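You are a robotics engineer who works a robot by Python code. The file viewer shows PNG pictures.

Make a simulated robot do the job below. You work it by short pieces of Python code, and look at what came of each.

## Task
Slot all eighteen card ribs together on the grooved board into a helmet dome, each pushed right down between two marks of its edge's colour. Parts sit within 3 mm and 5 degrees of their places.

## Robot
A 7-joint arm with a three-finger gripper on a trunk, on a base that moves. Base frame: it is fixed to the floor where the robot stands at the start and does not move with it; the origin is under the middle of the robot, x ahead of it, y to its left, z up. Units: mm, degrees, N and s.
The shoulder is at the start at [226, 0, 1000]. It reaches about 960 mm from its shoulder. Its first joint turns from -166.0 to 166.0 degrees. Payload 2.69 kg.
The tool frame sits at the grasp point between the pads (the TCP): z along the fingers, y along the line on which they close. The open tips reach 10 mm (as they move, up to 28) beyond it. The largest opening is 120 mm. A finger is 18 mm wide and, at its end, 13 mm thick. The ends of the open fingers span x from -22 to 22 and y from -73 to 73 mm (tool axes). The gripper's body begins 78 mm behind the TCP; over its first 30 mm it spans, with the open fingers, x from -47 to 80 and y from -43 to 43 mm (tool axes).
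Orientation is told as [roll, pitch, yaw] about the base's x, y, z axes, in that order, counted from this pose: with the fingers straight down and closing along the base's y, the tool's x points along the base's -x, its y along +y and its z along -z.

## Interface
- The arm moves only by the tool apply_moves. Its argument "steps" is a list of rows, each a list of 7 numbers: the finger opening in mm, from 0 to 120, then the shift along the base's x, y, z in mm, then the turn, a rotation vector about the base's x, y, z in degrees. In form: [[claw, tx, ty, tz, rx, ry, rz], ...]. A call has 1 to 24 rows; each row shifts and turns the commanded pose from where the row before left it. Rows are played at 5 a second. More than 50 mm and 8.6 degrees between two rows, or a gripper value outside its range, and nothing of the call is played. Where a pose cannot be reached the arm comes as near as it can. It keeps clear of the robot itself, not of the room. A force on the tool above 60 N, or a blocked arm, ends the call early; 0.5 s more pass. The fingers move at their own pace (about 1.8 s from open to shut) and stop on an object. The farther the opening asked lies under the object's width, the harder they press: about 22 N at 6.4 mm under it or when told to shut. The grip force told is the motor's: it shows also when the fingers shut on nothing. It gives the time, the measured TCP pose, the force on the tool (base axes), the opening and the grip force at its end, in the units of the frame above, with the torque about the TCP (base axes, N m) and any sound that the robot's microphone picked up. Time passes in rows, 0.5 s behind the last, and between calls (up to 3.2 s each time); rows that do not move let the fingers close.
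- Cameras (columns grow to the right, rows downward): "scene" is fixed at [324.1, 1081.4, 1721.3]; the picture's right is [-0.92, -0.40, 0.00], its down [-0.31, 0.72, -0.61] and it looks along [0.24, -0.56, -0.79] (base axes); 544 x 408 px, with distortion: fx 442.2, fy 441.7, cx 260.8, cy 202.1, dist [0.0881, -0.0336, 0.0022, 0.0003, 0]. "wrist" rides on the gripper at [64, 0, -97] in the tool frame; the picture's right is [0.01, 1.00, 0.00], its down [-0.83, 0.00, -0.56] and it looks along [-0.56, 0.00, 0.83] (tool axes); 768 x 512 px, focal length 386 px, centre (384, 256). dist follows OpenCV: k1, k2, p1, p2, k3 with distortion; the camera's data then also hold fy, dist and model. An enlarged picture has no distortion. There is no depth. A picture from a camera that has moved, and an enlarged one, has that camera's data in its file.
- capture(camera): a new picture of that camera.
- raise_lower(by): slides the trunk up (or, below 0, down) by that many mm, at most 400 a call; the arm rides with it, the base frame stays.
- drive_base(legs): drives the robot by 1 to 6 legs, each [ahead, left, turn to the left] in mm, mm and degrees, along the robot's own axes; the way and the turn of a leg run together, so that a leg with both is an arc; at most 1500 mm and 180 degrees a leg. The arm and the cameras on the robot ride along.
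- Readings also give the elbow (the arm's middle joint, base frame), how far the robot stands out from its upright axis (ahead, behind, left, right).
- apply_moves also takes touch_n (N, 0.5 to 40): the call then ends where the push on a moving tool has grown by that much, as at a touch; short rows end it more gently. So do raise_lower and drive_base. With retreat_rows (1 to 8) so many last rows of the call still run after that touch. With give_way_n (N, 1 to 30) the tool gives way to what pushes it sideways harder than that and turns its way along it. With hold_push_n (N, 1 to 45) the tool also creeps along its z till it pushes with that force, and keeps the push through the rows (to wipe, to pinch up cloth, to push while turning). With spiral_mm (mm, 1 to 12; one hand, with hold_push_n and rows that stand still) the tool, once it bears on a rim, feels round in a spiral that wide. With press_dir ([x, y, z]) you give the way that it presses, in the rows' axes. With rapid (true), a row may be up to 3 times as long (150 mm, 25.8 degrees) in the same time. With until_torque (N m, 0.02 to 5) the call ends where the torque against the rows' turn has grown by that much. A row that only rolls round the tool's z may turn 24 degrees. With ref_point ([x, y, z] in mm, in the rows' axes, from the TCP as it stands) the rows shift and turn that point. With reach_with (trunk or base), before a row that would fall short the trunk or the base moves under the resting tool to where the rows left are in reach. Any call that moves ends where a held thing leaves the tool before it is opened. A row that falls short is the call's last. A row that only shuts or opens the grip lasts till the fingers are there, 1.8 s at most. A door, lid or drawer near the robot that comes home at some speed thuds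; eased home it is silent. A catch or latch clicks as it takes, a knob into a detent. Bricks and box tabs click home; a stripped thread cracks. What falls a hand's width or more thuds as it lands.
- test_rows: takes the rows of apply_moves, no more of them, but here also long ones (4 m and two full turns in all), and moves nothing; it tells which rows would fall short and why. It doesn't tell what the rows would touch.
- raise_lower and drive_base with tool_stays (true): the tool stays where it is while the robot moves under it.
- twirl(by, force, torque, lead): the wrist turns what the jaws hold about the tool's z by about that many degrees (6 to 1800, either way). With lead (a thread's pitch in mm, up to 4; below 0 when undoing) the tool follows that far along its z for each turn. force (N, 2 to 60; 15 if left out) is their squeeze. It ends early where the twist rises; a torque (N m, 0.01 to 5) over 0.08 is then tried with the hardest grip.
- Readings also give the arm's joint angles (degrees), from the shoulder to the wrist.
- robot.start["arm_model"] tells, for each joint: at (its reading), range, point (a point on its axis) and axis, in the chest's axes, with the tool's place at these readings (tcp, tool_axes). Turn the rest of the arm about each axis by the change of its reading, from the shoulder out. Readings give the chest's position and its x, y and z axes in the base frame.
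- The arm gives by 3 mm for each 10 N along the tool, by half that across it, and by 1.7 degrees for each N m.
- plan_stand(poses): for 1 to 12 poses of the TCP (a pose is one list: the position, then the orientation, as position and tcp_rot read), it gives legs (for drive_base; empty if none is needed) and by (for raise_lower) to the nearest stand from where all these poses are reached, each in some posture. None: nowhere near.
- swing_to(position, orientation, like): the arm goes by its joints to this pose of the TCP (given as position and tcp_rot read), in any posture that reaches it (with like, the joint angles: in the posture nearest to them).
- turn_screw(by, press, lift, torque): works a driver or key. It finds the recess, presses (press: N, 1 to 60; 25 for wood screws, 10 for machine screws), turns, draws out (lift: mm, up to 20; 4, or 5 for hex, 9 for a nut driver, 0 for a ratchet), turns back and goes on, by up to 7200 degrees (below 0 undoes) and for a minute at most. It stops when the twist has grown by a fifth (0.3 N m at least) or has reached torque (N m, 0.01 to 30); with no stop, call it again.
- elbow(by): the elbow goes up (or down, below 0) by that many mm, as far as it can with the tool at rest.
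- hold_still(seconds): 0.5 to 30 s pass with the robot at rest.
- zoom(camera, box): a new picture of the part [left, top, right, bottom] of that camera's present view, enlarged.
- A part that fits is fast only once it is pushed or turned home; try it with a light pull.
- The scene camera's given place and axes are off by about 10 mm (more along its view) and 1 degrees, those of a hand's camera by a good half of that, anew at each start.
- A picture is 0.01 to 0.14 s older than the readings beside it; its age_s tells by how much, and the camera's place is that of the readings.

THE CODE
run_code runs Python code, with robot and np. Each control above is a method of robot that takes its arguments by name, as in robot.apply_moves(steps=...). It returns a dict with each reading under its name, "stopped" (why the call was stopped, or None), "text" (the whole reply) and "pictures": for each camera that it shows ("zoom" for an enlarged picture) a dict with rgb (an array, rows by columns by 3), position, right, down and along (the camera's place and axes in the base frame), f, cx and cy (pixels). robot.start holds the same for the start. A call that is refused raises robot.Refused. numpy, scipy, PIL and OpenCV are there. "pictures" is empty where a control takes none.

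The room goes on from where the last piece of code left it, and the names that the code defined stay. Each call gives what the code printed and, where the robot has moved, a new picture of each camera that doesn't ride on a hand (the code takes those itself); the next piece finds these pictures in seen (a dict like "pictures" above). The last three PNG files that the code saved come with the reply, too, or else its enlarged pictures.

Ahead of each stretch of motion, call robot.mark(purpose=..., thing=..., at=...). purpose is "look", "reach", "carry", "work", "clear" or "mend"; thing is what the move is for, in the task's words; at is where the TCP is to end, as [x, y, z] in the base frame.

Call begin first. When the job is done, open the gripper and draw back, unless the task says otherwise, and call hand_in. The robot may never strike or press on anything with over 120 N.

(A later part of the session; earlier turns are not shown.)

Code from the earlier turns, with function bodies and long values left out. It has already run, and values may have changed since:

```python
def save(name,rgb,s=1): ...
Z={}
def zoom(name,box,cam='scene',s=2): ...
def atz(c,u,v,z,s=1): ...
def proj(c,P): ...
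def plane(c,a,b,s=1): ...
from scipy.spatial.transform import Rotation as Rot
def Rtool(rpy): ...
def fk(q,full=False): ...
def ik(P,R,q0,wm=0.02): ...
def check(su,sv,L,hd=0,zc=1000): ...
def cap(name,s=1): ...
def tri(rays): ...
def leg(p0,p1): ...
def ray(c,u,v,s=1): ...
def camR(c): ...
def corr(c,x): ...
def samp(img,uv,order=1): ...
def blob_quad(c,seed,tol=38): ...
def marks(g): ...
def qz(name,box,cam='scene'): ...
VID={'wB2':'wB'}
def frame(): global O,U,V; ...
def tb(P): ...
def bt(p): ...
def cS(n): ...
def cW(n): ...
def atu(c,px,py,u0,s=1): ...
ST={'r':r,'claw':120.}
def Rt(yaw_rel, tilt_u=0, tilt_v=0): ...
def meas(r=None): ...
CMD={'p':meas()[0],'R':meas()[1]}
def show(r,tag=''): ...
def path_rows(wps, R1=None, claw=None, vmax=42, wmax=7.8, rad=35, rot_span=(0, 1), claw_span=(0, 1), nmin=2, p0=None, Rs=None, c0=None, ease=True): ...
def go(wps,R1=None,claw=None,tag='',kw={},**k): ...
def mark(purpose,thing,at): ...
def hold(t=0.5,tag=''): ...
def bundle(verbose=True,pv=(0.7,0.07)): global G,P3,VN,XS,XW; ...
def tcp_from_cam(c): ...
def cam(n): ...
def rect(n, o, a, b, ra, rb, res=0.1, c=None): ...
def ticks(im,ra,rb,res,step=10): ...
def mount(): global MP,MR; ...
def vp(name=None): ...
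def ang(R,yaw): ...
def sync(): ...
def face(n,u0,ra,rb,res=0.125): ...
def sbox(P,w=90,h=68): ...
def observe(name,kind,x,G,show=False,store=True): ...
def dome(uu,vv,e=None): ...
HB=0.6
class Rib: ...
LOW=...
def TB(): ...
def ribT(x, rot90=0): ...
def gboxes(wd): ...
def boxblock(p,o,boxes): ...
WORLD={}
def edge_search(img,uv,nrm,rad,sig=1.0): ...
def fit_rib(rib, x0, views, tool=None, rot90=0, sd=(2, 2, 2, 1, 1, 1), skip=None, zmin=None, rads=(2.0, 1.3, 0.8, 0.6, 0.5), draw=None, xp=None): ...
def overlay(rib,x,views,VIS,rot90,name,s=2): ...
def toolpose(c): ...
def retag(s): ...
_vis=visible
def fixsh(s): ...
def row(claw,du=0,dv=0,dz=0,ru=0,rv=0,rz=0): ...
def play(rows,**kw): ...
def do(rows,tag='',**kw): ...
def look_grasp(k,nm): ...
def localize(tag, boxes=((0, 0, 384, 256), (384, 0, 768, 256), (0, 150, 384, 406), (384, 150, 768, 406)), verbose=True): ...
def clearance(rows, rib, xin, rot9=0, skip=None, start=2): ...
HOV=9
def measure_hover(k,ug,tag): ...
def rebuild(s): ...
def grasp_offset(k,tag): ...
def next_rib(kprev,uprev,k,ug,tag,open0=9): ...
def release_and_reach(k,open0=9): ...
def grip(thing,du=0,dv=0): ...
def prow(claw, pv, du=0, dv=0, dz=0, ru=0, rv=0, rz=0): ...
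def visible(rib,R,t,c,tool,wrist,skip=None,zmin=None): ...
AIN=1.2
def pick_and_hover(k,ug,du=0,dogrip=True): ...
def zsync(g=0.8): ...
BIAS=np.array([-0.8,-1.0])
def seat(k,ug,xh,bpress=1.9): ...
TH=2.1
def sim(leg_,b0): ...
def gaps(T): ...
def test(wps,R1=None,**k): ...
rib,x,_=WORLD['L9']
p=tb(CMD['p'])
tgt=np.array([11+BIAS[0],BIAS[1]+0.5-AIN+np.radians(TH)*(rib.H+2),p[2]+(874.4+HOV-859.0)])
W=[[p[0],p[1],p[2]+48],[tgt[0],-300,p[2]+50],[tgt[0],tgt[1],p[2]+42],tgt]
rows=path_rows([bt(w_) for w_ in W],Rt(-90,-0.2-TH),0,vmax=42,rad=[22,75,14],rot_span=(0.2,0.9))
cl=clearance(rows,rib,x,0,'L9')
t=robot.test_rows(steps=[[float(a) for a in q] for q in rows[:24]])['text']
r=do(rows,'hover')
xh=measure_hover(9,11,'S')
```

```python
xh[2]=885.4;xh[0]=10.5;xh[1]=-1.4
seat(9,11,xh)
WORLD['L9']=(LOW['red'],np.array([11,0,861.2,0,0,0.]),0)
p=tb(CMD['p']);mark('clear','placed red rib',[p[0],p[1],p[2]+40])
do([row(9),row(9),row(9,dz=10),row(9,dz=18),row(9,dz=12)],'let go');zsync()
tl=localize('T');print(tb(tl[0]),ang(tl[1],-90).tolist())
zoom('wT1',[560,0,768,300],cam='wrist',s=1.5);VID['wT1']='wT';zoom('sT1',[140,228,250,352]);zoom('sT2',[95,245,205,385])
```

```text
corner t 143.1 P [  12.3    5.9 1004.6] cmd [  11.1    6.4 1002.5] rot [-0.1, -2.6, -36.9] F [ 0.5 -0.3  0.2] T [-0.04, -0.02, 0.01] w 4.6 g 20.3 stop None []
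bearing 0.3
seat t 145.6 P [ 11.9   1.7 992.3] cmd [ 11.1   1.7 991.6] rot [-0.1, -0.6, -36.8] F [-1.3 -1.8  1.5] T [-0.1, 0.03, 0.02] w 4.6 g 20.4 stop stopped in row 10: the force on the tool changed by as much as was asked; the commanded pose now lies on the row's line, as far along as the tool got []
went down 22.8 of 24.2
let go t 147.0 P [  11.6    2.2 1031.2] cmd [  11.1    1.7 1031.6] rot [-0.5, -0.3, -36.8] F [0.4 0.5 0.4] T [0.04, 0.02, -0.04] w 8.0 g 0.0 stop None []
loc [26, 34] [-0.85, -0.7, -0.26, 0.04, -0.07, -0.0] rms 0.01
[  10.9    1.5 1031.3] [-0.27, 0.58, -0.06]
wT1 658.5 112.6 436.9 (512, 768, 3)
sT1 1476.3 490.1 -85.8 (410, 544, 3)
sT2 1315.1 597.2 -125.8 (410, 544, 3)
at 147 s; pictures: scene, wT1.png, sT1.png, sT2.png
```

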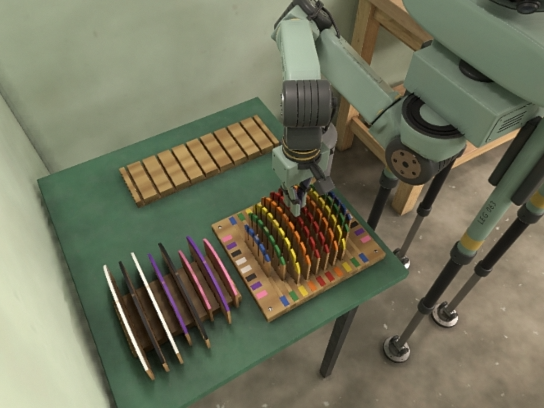

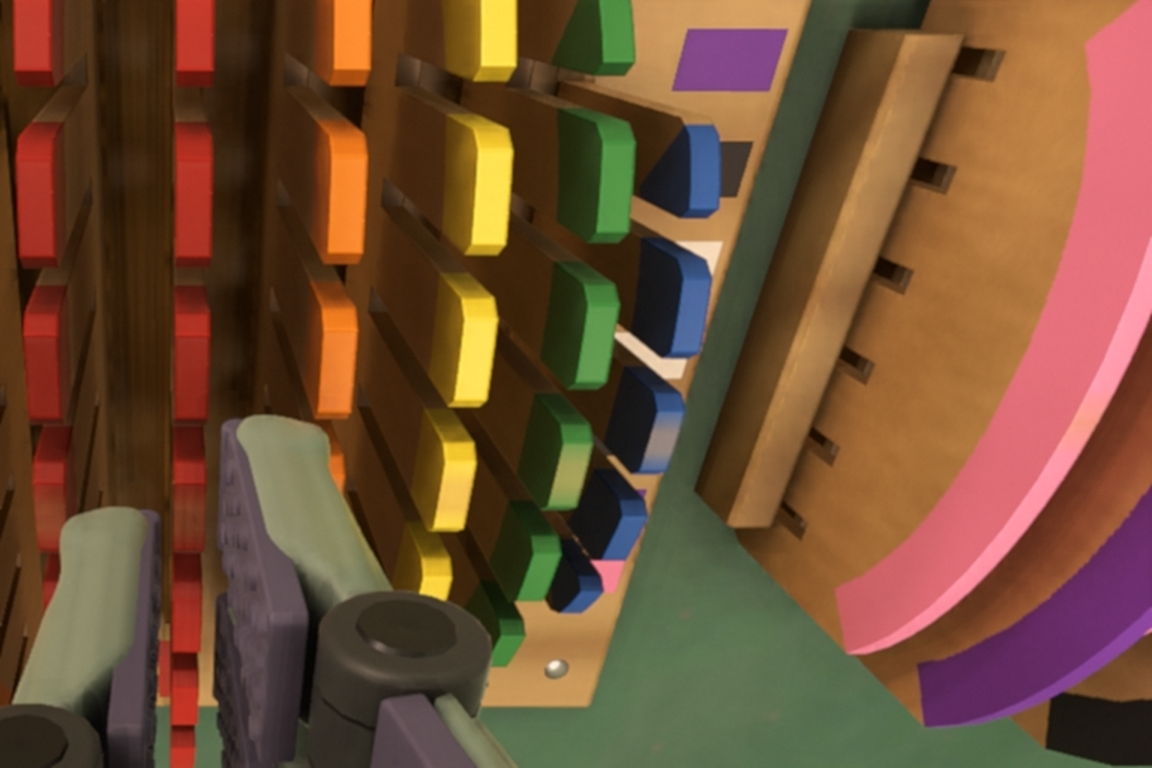

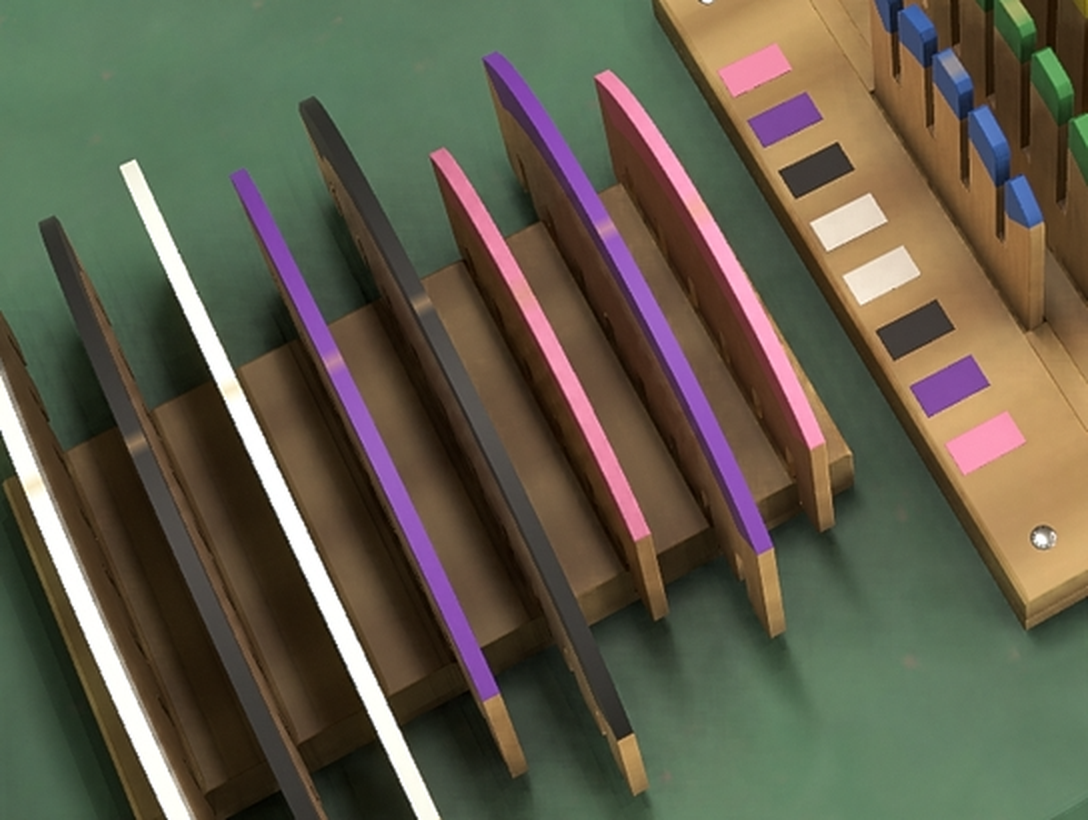

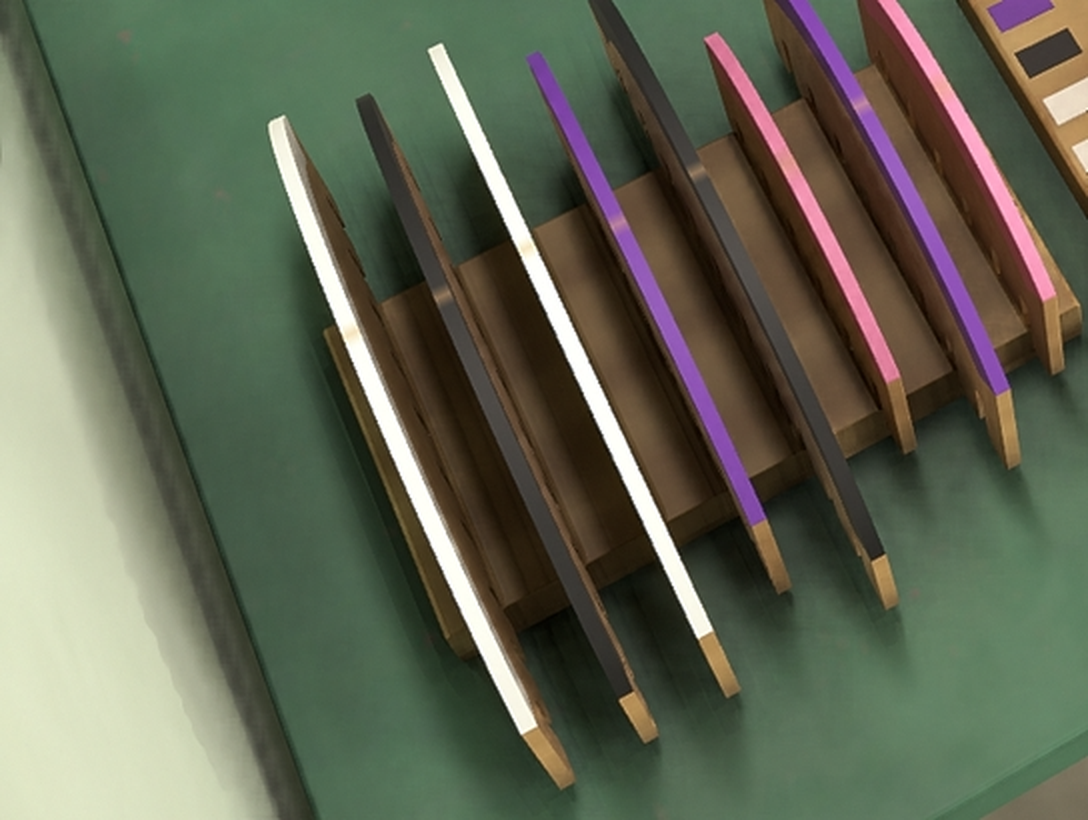

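```python
qz('wT2',[100,0,400,250],'wrist');qz('wT3',[380,0,680,250],'wrist');VID['wT2']=VID['wT3']='wT'
qz('sT3',[235,195,325,290]);qz('sT4',[275,175,365,275])
LK=sorted([k for k in WORLD if k[0]=='L'],key=lambda k:WORLD[k][1][0])
def survey(vs,tool,keys=LK,upd=False,sd=(0.1,0.6,1,0.2,1,0.1)):
    out={}
    for k in keys:
        rb,x,r9=WORLD[k];f=fit_rib(rb,x,[(n,cam(n)) for n in vs],tool,rot90=r9,sd=sd,rads=(1.6,1.2,.8,.6,.5),zmin=877,skip=k);out[k]=f[0];print(k,np.round(f[0],2).tolist(),f[2])
    return out
o=survey(['wT2','wT3','sT3','sT4'],(*tl,8))
print('rack2 feet')
for uv in [(567,784),(650,740),(733,694),(783,591),(891,607),(908,452),(1012,467),(1057,373)]: print(tb(atz(cS('sT2'),*uv,859.3,2)))
```

```text
L0 [-99.81, 0.3, 861.11, 0.15, 0.41, 0.06] ['wT2 186/264', 'sT3 51/78', 'sT4 112/168']
L1 [-77.48, -0.69, 861.95, -0.36, 0.45, 0.2] ['wT2 265/339', 'sT3 76/150', 'sT4 139/237']
L3 [-55.05, -0.12, 861.81, -0.13, 0.12, 0.16] ['wT2 311/412', 'sT3 163/263', 'sT4 174/278']
L6 [-33.0, 0.25, 862.01, -0.12, 0.1, 0.09] ['wT2 357/466', 'sT3 199/340', 'sT4 202/340']
L5 [-10.91, -0.0, 861.98, -0.09, 0.07, 0.16] ['wT2 41/59', 'wT3 5/11', 'sT3 208/347', 'sT4 205/347']
L9 [11.07, 0.33, 860.91, 0.24, 0.08, 0.05] ['wT2 68/75', 'wT3 64/75', 'sT3 229/365', 'sT4 230/369']
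L8 [33.04, 0.36, 861.76, 0.02, -0.04, 0.04] ['wT2 23/94', 'wT3 110/237', 'sT3 411/552', 'sT4 402/539']
L7 [55.07, 0.2, 861.61, -0.06, -0.04, -0.03] ['wT3 229/338', 'sT3 454/550', 'sT4 427/527']
L4 [77.33, 0.24, 861.48, 0.2, -0.1, 0.05] ['wT3 204/319', 'sT3 381/508', 'sT4 324/411']
L2 [98.87, 0.51, 861.18, 0.27, -0.02, -0.0] ['wT3 181/269', 'sT3 265/343', 'sT4 137/195']
rack2 feet
[381.6 114.8 859.3]
[353.9 115.4 859.3]
[325.4 115.3 859.3]
[297.8  93.1 859.3]
[269.5 115.4 859.3]
[241.7  71.1 859.3]
[213.8  93.2 859.3]
[185.   71.3 859.3]
at 147 s; pictures: 366_zoom.png, 367_zoom.png, 368_zoom.png
```

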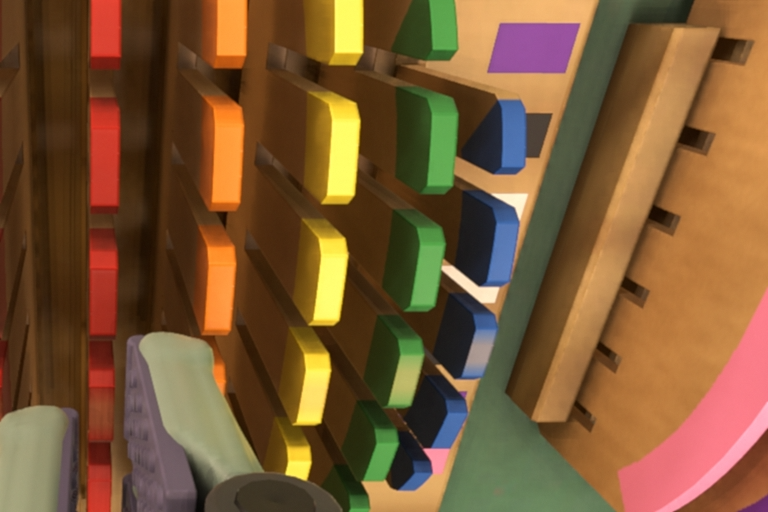

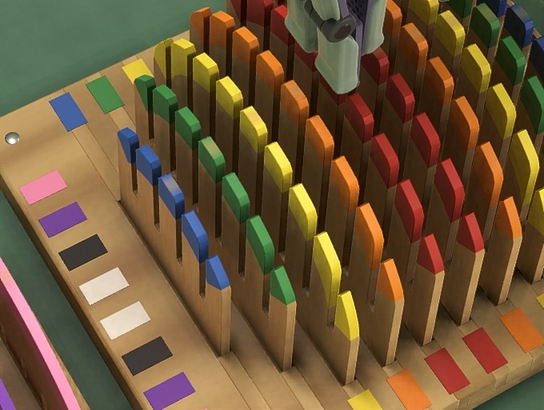

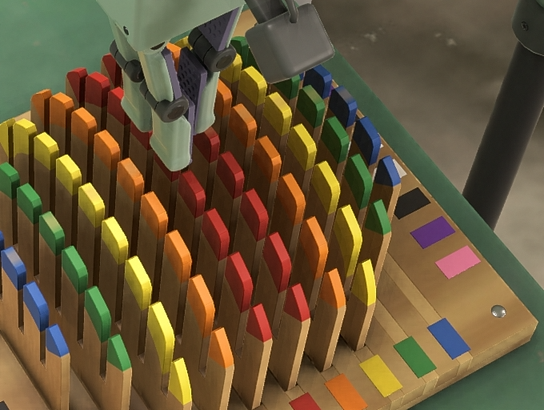

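```python
for k in LK: WORLD[k]=(WORLD[k][0],np.array([WORLD[k][1][0],0.15,861.5,0,0,0.]),0)
ra,rb_=(-85,70),(-5,100)
save('r0.png',ticks(rect('wT1',[185.5-2.5,-1.3,859.3],[0,1,0],[0,0,1],ra,rb_,0.14),ra,rb_,0.14))
ra,rb_=(-85,85),(-5,100)
save('r1.png',ticks(rect('sT1',[185.5+2.5,-1.3,859.3],[0,1,0],[0,0,1],ra,rb_,0.2),ra,rb_,0.2))
for nm,k,n,uv in [('pink sh',0,'sT1',(817,444)),('pink far',0,'sT1',(603,74)),('pink top',0,'sT1',(700,210)),('purple sh',1,'sT1',(765,550)),('purple far',1,'sT1',(492,57)),('purple top',1,'sT1',(606,229)),('black sh',3,'sT1',(625,737)),('black top',3,'sT1',(421,302)),('black far',3,'sT1',(307,100)),('white sh',5,'sT2',(705,635)),('white top',5,'sT2',(527,248)),('white far',5,'sT2',(436,46))]:
    o,d=ray(cS(n),*uv,2);o=tb(o);d=np.array([d@U,d@V,d[2]]);L=[72.5,94.5,72.5,116.5,94.5,116.5][k];vv=-1.3+{'sh':L,'far':-L,'top':0}[nm.split()[1]];print(nm,o+d*(vv-o[1])/d[1]-[0,0,859.3])
print(dome(0,np.array([77,55,33,11])),dome(72.5,77),dome(94.5,55),dome(116.5,33),dome(116.5,11))
```

```text
pink sh [184.6  71.2  60.8]
pink far [184.1 -73.8  59.6]
pink top [183.9  -1.3  85.1]
purple sh [212.8  93.2  62.8]
purple far [212.  -95.8  61.6]
purple top [212.8  -1.3  99.9]
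black sh [269.1 115.2  45. ]
black top [269.   -1.3 109. ]
black far [ 267.8 -117.8   50.1]
white sh [325.3 115.2  57.8]
white top [325.   -1.3 111.7]
white far [ 324.7 -117.8   60. ]
[101.4 115.5 123.4 127. ] 74.56795323376114 78.50733077685852 60.52266711620172 75.45937442396783
at 147 s; pictures: r0.png, r1.png
```

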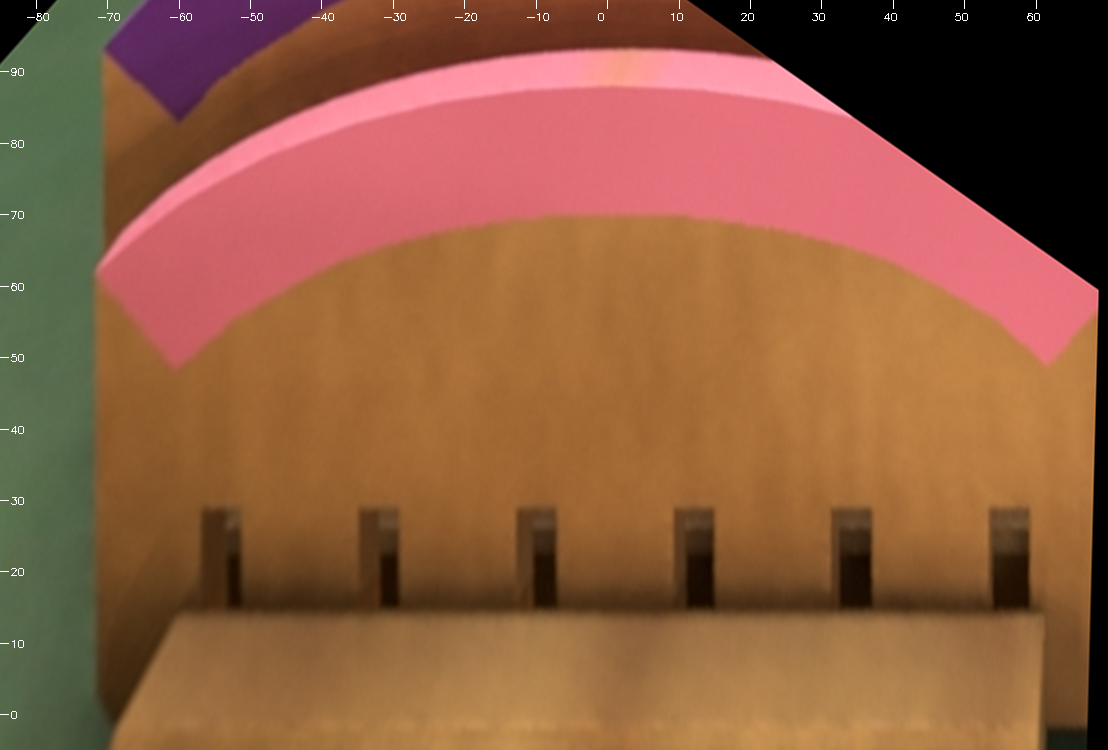

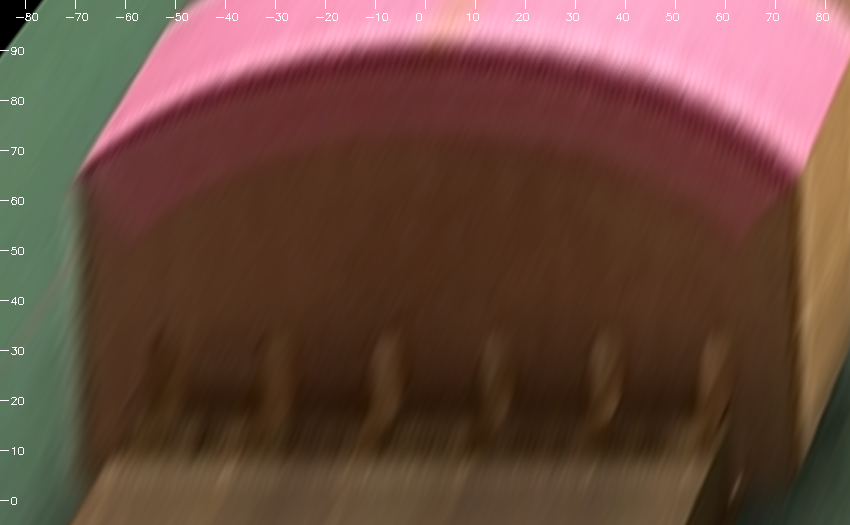

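```python
USL=29.5
def build_up(off,L):
    s=Rib('up',off,L);retag(s);E,T,ty=list(s.E),list(s.T),list(s.ty)
    x=np.linspace(-L,L,400);h=s.top(x);dh=np.gradient(h,x);nn=np.stack([-dh,np.ones_like(x)],1)/np.hypot(dh,1)[:,None];Q=np.stack([x,h],1)-18*nn;Q=Q[np.abs(x)<min(L-4,95)]
    tq=np.gradient(Q,axis=0);tq/=np.linalg.norm(tq,axis=1)[:,None]
    for q,t in zip(Q[::10],tq[::10]):
        for y in(-2.5,2.5): E.append([y,*q]);T.append([0,*t]);ty.append(3)
    s.E,s.T,s.ty=np.array(E),np.array(T),np.array(ty);m=~((np.abs(s.E[:,1])>100)&(s.E[:,2]>40));s.E,s.T,s.ty=s.E[m],s.T[m],s.ty[m];return s
UP={'pink':build_up(77,72.5),'purple':build_up(55,94.5),'black':build_up(33,116.5),'white':build_up(11,116.5)}
UC=['pink','purple','pink','black','purple','white','black','white']
for k in range(8): WORLD['U%d'%k]=(UP[UC[k]],np.array([185.2+28*k,-0.5,859.3,0,0,0]),0)
def visible(rib,R,t,c,tool,wrist,skip=None,zmin=None):
    m=_vis(rib,R,t,c,tool,wrist,skip,zmin);o=R.T@(c['position']-t);gr=np.abs(o[0])/np.linalg.norm(o-[0,0,rib.H*0.7])
    near=np.sign(rib.E[:,0])==np.sign(o[0]);side=rib.T[:,0]==0
    if gr<0.1:
        if abs(o[0])>2.5: m&=~(side&near&(rib.ty!=3))
        else: m&=~(side&(rib.ty==3))
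        m&=~(side&(rib.ty==1)&(np.abs(rib.E[:,1])<rib.L-0.1)&(rib.E[:,2]>0.1))
        if rib.kind=='low':
            s_=rib.E[:,1];cs=np.array(rib.sl);cn=cs[np.abs(s_[:,None]-cs).argmin(1)];faces=np.sign(cn-s_)==np.sign(o[1]-s_)
            m&=~((rib.T[:,0]==1)&(np.abs(s_-cn)<5.5)&(~faces|((rib.E[:,2]<46)&(cn!=55))))
    m&=~(side&~near&(rib.ty==3))
    return m
with np.printoptions(precision=2):
    print(fit_rib(UP['pink'],WORLD['U0'][1],[(n,cam(n)) for n in('wT1','sT1')],(*tl,8),sd=(1,1,1,0.3,0.5,0.3),rads=(2,1.3,.8,.6,.5),skip='U0',zmin=877,draw='fit'))
    for k in range(1,8): print(k,fit_rib(WORLD['U%d'%k][0],WORLD['U%d'%k][1],[(n,cam(n)) for n in('sT2',)],None,sd=(1,1,0.02,0.1,0.2,0.3),rads=(1.6,1.3,.8,.6,.5),skip='U%d'%k,zmin=877)[::2])
print({k:round(v.H,1) for k,v in UP.items()})
```

```text
(array([184.96,   0.04, 859.94,  -0.02,   0.01,  -0.  ]), array([0.04, 0.04, 0.03, 0.09, 0.04, 0.02]), ['wT1 143/174', 'sT1 174/220'])
1 (array([212.88,  -0.11, 859.3 ,  -0.07,   0.07,  -0.08]), ['sT2 154/209'])
2 (array([240.62,  -1.  , 859.3 ,  -0.23,   0.18,   0.02]), ['sT2 61/98'])
3 (array([269.03,   0.49, 859.3 ,  -0.01,   0.05,  -0.05]), ['sT2 84/88'])
4 (array([296.26,  -0.32, 859.3 ,  -0.23,   0.34,  -0.26]), ['sT2 84/106'])
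5 (array([324.95,  -0.22, 859.3 ,  -0.  ,   0.13,  -0.06]), ['sT2 92/92'])
6 (array([353.15,   0.24, 859.3 ,   0.  ,  -0.02,  -0.04]), ['sT2 92/94'])
7 (array([381.18,  -0.01, 859.3 ,   0.  ,   0.02,  -0.04]), ['sT2 60/92'])
{'pink': np.float64(88.0), 'purple': np.float64(102.1), 'black': np.float64(110.0), 'white': np.float64(113.6)}
at 147 s; pictures: fit.png
```

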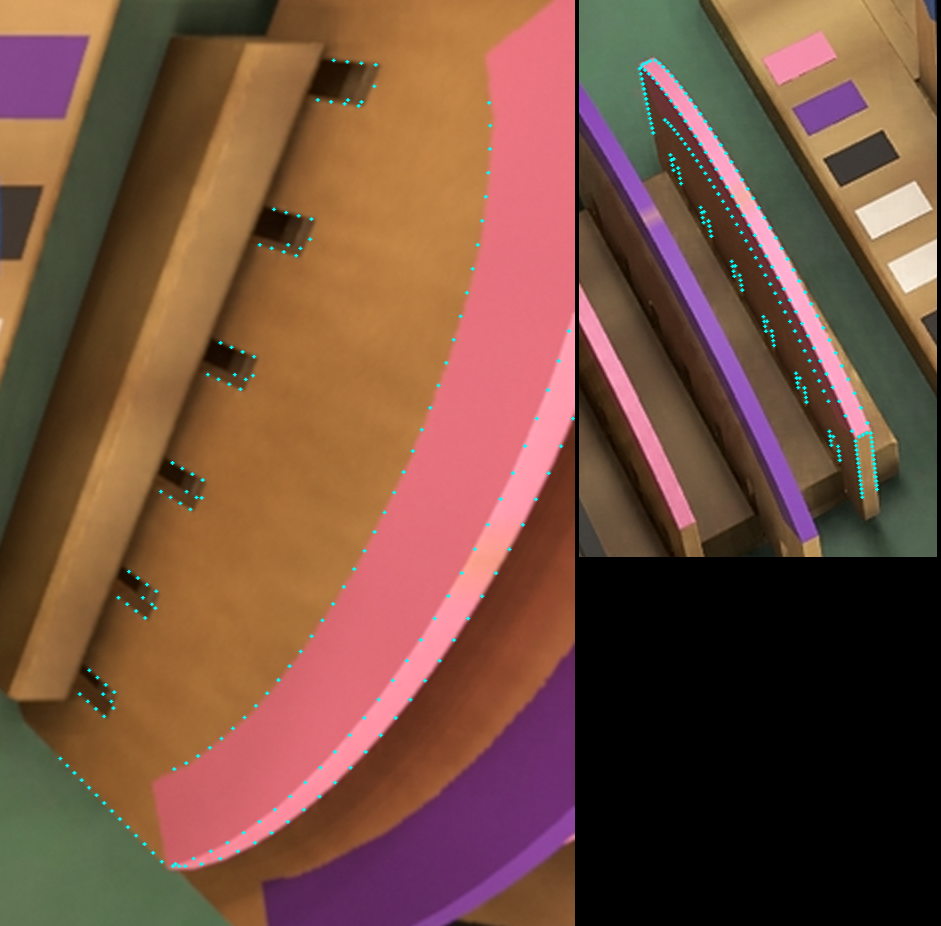

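```python
for k in range(8): WORLD['U%d'%k]=(UP[UC[k]],np.array([185.+28*k,0,859.7,0,0,0]),0)
GD=11
def up_offset(k,tag,wd=15):
    nm='w'+tag;qz(nm,[250,0,640,340],'wrist');save(nm+'.png',Z[nm]['rgb']);tl=toolpose(cam(nm));rib,x,_=WORLD['U%d'%k];best=None
    for d0 in(-1.5,0,1.5):
        f=fit_rib(rib,x+[d0,0,0,0,0,0],[(nm,cam(nm))],(*tl,wd),sd=(1,0.05,0.05,0.02,0.1,0.2),rads=(1.3,1,.7,.5),skip='U%d'%k,zmin=877);n=int(f[2][0].split()[1].split('/')[0])
        if best is None or n>best[0]: best=(n,f)
    xx=best[1][0];ut=xx[0]+np.radians(xx[4])*rib.H*0.9;p=tb(tl[0])
    print('rib',np.round(xx,2),best[1][2],'tool',p,ang(tl[1],-90).tolist(),'off u',round(ut-p[0],2))
    return float(np.clip(ut-p[0]+0.4,-2.5,2.5))
rib,x,_=WORLD['U0'];tgt=np.array([x[0]-0.6,x[1]-0.5,x[2]+rib.H+GD]);mark('reach','pink rib',tgt)
r=go([[tgt[0],tgt[1],1030],tgt],Rt(-90),15,vmax=42,rad=[25],claw_span=(0.1,0.4),tag='at grasp');print(r['elbow'],r['joint angles'])
du=up_offset(0,'Ug');zoom('sUg',sbox([185,0,950],110,83),s=1.5)
```

```text
at grasp t 149.3 P [186.4  -0.6 959.8] cmd [184.4  -0.5 958.7] rot [0.0, -0.3, -36.8] F [ 0.3 -0.1 -0.3] T [0.02, 0.0, 0.0] w 15.2 g 0.0 stop None []
[628.4, 359.1, 1142.6] [58.3, 107.1, -77.9, 104.9, -70.4, 97.0, -40.5]
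rib [184.6  -0.  859.7  -0.    0.7   0. ] ['wUg 63/74'] tool [186.4  -0.7 959.2] [-0.33, 0.08, -0.04] off u -0.72
sUg 2191.8 482.9 -73.5 (410, 544, 3)
at 149 s; pictures: scene, wUg.png, sUg.png
```

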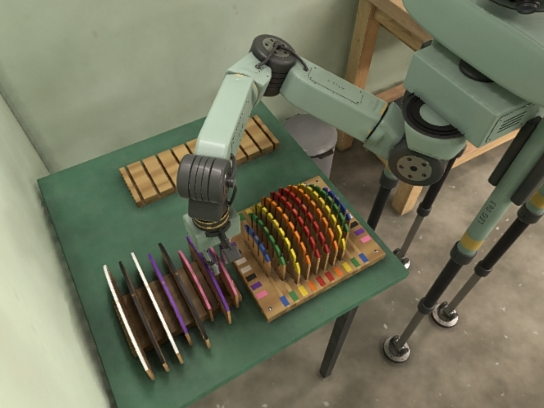

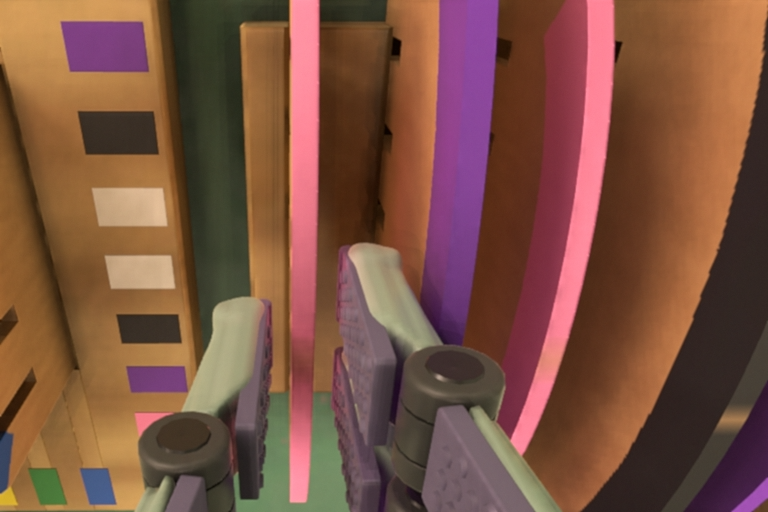

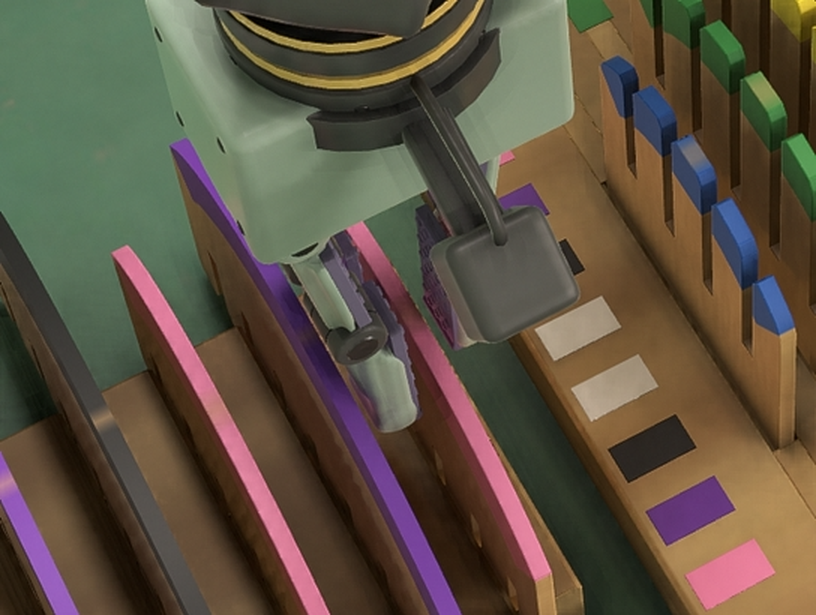

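```python
from scipy.spatial import cKDTree
def clearances(rows,rib,xin,rot9=0,skip=None):
    P=CMD['p'].copy();R=CMD['R'].copy();Rr,tr=ribT(xin,rot9);e=np.vstack([rib.E[::2],np.array([[0,s_,h] for s_ in(-rib.L,rib.L) for h in np.arange(0,45,3.)]),np.array([[0,s_,0] for s_ in np.arange(-rib.L,rib.L,3.)])])*[0,1,1];E=((e@Rr.T+tr)-P)@R;pts=[]
    for n,(rb,x,r9) in WORLD.items():
        if n==skip: continue
        if not hasattr(rb,'fill'):
            i,j=np.nonzero(rb.mask[::15,::15]);rb.fill=np.vstack([np.stack([np.zeros(len(i)),j*3-140.,i*3-2.],1),rb.E*[0,1,1]])
        R2,t2=ribT(x,r9);pts.append(rb.fill@R2.T+t2)
    T=cKDTree(np.vstack(pts));out=[];umax=-1e9
    for q in rows:
        m=1e9
        for f in range(5):
            P=P+np.array(q[1:4])/5;R=Rot.from_rotvec(np.radians(q[4:7])/5).as_matrix()@R;W_=E@R.T+P;m=min(m,T.query(W_)[0].min());umax=max(umax,tb(W_)[:,0].max())
        out.append(m)
    return np.array(out),umax
def teeth_top(vt): return 861.5+HB+dome(11,max(abs(vt)-4.8,0))
UBIAS=np.array([-0.3,0.0])
def up_carry(k,vt,W=None,span=(0.25,0.85),rad=(30,40,16),run=True):
    rib,x,_=WORLD['U%d'%k];p=tb(CMD['p']);off=p[2]-x[2];zc=989+11+off;tgt=np.array([UBIAS[0],vt+UBIAS[1],teeth_top(vt)+6+off])
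    if W is None: W=[[p[0],p[1],zc-5],[p[0]*0.5,vt*0.6,zc+2],[tgt[0],tgt[1],zc],tgt]
    else: W=W(p,zc,tgt)
    rows=path_rows([bt(w_) for w_ in W],Rt(0,0,-0.1),0,vmax=40,wmax=8.4,rad=list(rad),rot_span=span)
    cl,um=clearances(rows,rib,x,0,'U%d'%k);print(len(rows),'rows; gaps',np.round(cl).tolist(),'umax',round(um))
    t=robot.test_rows(steps=[[float(a) for a in q] for q in rows[:24]])['text'];print(t)
    if not run: return rows
    assert 'every row' in t and cl[:-3].min()>9 and cl.min()>4 and um<420
    mark('carry',UC[k]+' rib',[0,vt,874.4+off+20]);r=do(rows,'hover');del WORLD['U%d'%k];ST['off']=off;print(r['elbow'],r['joint angles']);return r
rows=up_carry(0,-77,run=False)
```

```text
21 rows; gaps [28.0, 28.0, 28.0, 28.0, 28.0, 27.0, 24.0, 26.0, 37.0, 46.0, 30.0, 21.0, 15.0, 14.0, 14.0, 17.0, 22.0, 27.0, 20.0, 11.0, 7.0] umax 202
every row is in reach
at 149 s; pictures: scene
```

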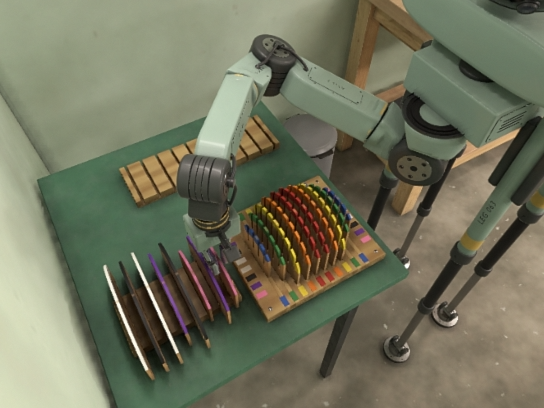

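```python
grip('pink rib',-0.3);qz('wUh',[320,0,470,230],'wrist')
r=up_carry(0,-77)
tl=localize('V');print(tb(tl[0]),ang(tl[1],0).tolist());cap('wV');zoom('sV',sbox([0,-77,990],120,90))
```

```text
grip t 150.4 P [186.4  -0.6 959.9] cmd [184.1  -0.5 958.7] rot [0.0, -0.3, -36.8] F [ 0.1 -0.6  0.6] T [-0.05, 0.03, -0.01] w 5.1 g 20.6 stop None []
21 rows; gaps [28.0, 28.0, 28.0, 28.0, 28.0, 27.0, 23.0, 25.0, 37.0, 46.0, 30.0, 20.0, 15.0, 14.0, 14.0, 17.0, 22.0, 27.0, 20.0, 11.0, 7.0] umax 202
every row is in reach
hover t 155.1 P [   2.2  -76.6 1074.8] cmd [  -0.3  -77.  1071.9] rot [0.0, 0.0, 53.4] F [0.2 0.2 0.8] T [0.02, -0.03, 0.04] w 5.1 g 20.4 stop None []
[567.9, 183.8, 1174.6] [89.2, 110.7, -50.8, 122.2, -49.7, 108.2, -133.0]
loc [2, 3, 4, 5, 6, 7] [1.02, -0.06, -0.48, 0.01, 0.07, -0.0] rms 0.06
[   0.4  -76.  1073.4] [0.11, 0.14, 0.22]
sV 2008.9 189.7 296.1 (410, 544, 3)
at 155 s; pictures: scene, wV.png, sV.png
```

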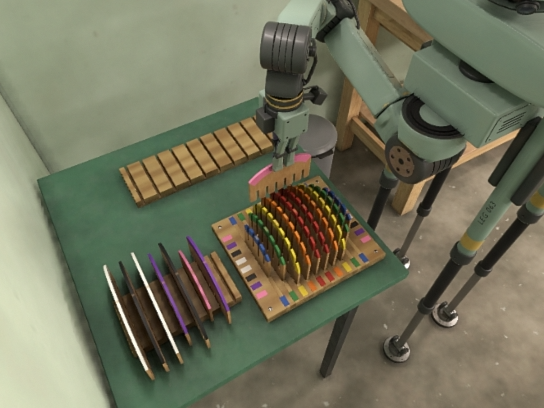

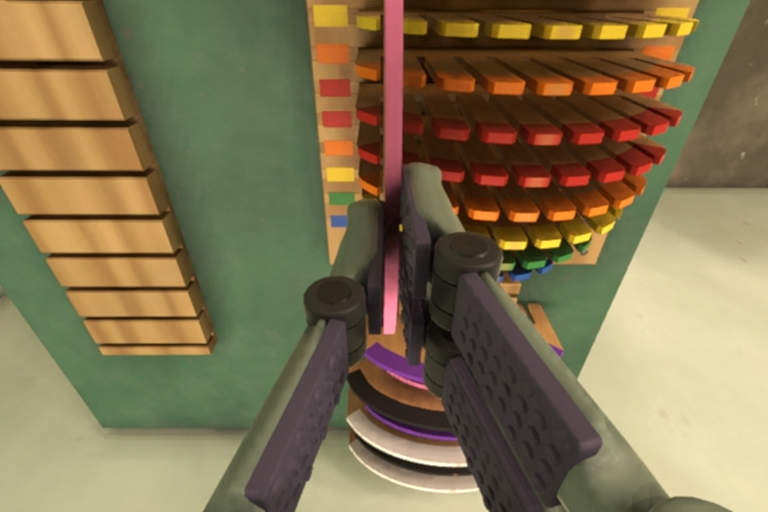

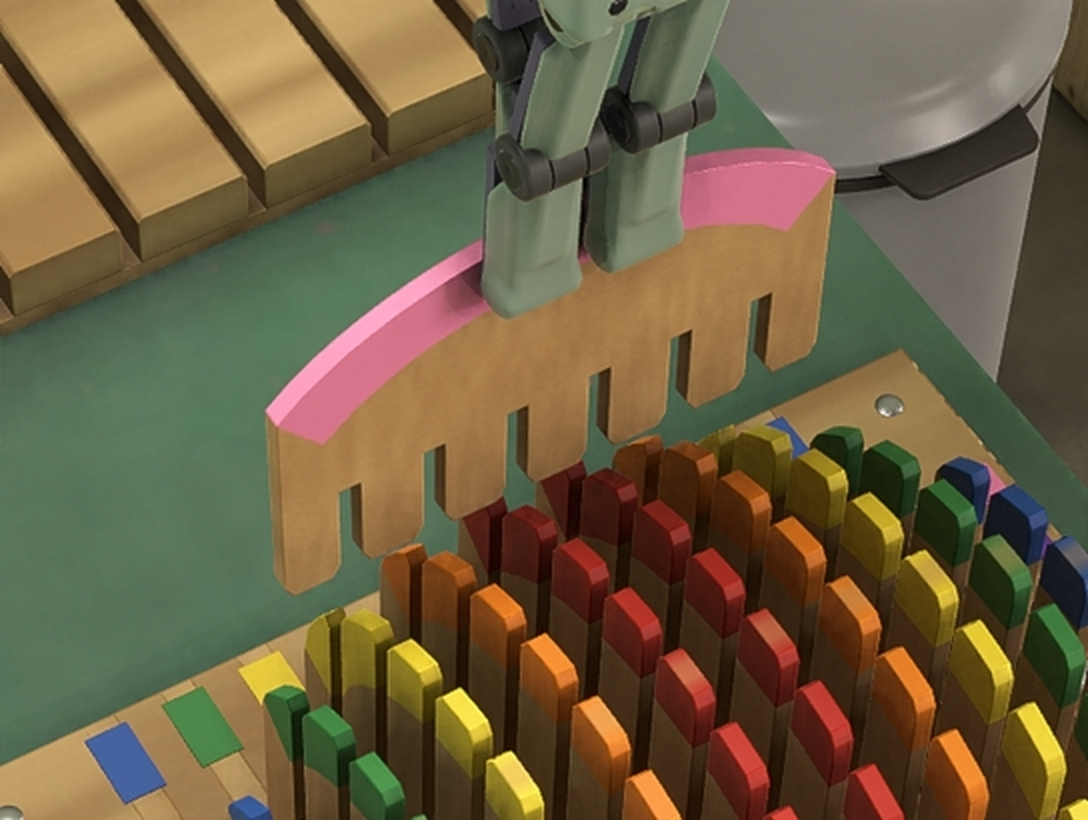

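```python
for rb in UP.values():
    m=~((rb.E[:,2]<4)&(np.abs(rb.E[:,1])>rb.L-3));rb.E,rb.T,rb.ty=rb.E[m],rb.T[m],rb.ty[m]
def measure_up(k,vt,tag,loc=True,x0=None,zsd=0.4):
    rib=UP[UC[k]];tl=localize(tag);qz('w%s_r'%tag,[300,0,490,260],'wrist');VID['w%s_r'%tag]='w'+tag
    p=tb(tl[0]);a=ang(tl[1],0);off=ST['off'];qz('s'+tag,sbox([0,vt,p[2]-off+35],130 if rib.L<80 else 160,98 if rib.L<80 else 120))
    if x0 is None:
        x0=np.array([p[0]+UINH[0],p[1]+UINH[1],p[2]-off+UINH[2],a[0]+UINH[3],a[1]+UINH[4],a[2]+UINH[5]]);x0[0]-=np.radians(x0[4])*off;x0[1]+=np.radians(x0[3])*off
    with np.printoptions(precision=2):
        print('tool',p,a,'cmd',tb(CMD['p']),'pred',x0)
        xs=fit_rib(rib,x0,[('s'+tag,cam('s'+tag))],(*tl,5),rot90=90,sd=(1,1,0.02,0.3,0.3,0.3),rads=(2,1.3,.8,.6,.5));print('scene',xs[0],xs[2])
        xb=fit_rib(rib,xs[0],[(n,cam(n)) for n in('s'+tag,'w%s_r'%tag)],(*tl,5),rot90=90,sd=(1,1,zsd,0.3,0.3,0.3),rads=(1.3,1,.7,.6,.5),draw='fit');print('both',xb[0],xb[2])
    return xb[0]
UINH=np.array([-0.5,-0.4,0,0.2,0.25,0])
xh=measure_up(0,-77,'V');save('r.png',Z['wV_r']['rgb'],1.5)
```

```text
loc [2, 3, 4, 5, 7] [1.05, -0.07, -0.47, 0.0, 0.06, 0.01] rms 0.04
tool [   0.44  -76.05 1073.41] [0.1  0.13 0.2 ] cmd [  -0.3  -77.  1071.9] pred [ -0.71 -75.93 974.4    0.3    0.38   0.2 ]
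scene [  0.46 -73.97 974.4    0.92   0.     0.4 ] ['sV 254/292']
both [ -0.02 -74.66 973.27   1.     0.04   0.3 ] ['sV 246/292', 'wV_r 26/51']
at 155 s; pictures: fit.png, r.png
```

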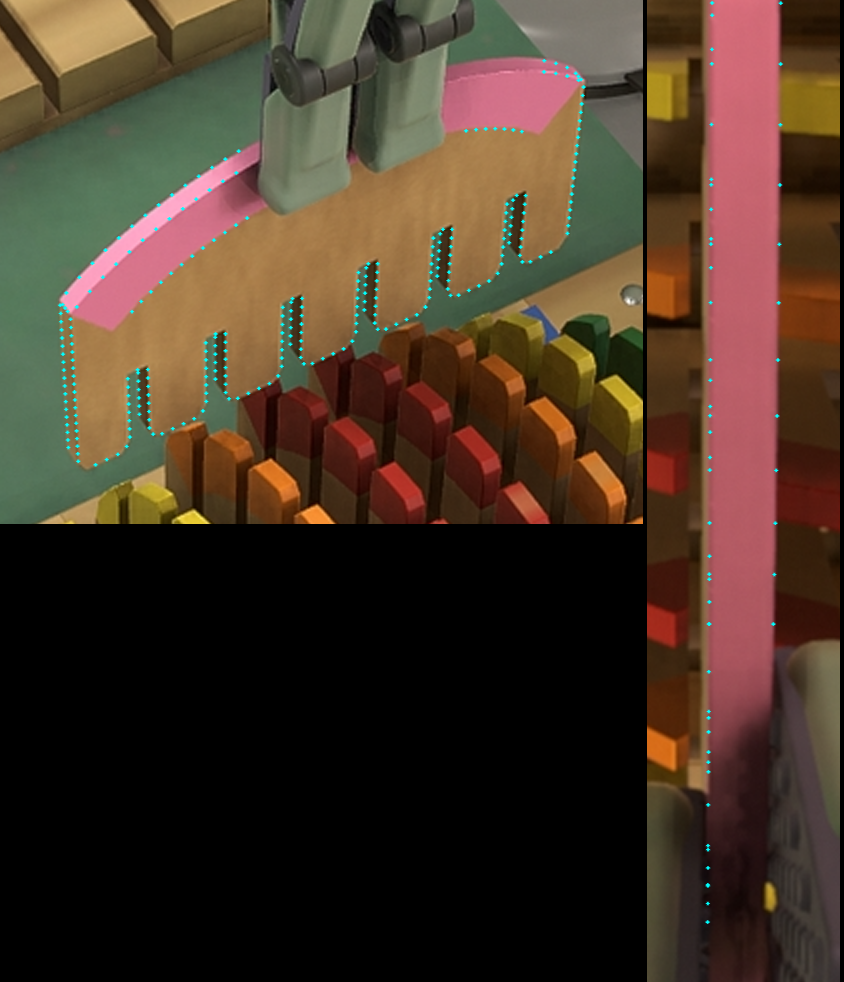

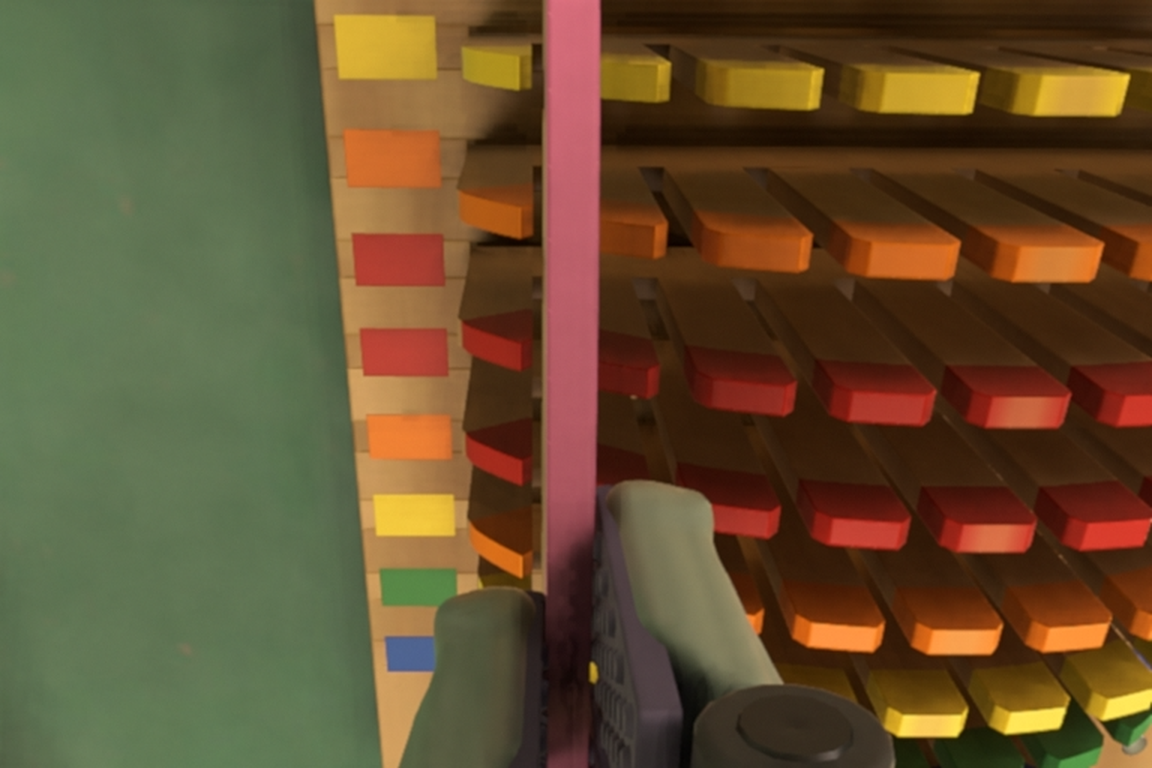

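```python
def up_step(k,vt,xh,dz,n,touch=5,thr=0.15,thing=None,tail=()):
    off=ST['off'];du=0-xh[0];dv=vt+0.1-xh[1];ru,rv,rz=[-a if abs(a)>thr else 0 for a in xh[3:6]];assert abs(du)<3.5 and abs(dv)<3.5
    rows=[prow(0,[0,0,-off],du*0.7,dv*0.7,-min(2,dz/n),ru*0.7,rv*0.7,rz*0.7),prow(0,[0,0,-off],du*0.3,dv*0.3,-min(3,dz/n),ru*0.3,rv*0.3,rz*0.3)]
    rest=dz-min(2,dz/n)-min(3,dz/n);rows+=[row(0,dz=-rest/(n-2))]*(n-2)+list(tail)
    r=play(rows,touch_n=touch);show(r,'down');return r
xh=np.array([0.1,-74.8,973.6,0.85,0.04,0.3])
r=up_step(0,-77,xh,26,7)
UINH=np.array([-0.1,-0.4,-0.7,0.75,0,0.1]);xh=measure_up(0,-77,'V2');save('r.png',Z['wV2_r']['rgb'],1.5)
```

```text
down t 156.8 P [   1.2  -77.  1046.6] cmd [  -0.4  -77.6 1045.9] rot [-0.7, -0.2, 52.9] F [-0.1 -1.3  0.2] T [-0.02, 0.04, 0.0] w 5.1 g 20.3 stop None []
loc [3, 4, 5, 6, 7] [0.64, 0.0, -0.07, 0.0, 0.06, -0.01] rms 0.04
tool [   0.63  -76.41 1045.88] [-0.62 -0.01 -0.44] cmd [  -0.4   -77.63 1045.89] pred [  0.55 -76.59 946.17   0.13  -0.01  -0.34]
scene [  0.09 -76.84 946.17   0.01  -0.14  -0.32] ['sV2 174/250']
both [  0.14 -76.77 946.37  -0.03  -0.13  -0.3 ] ['sV2 174/250', 'wV2_r 16/31']
at 157 s; pictures: scene, fit.png, r.png
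```

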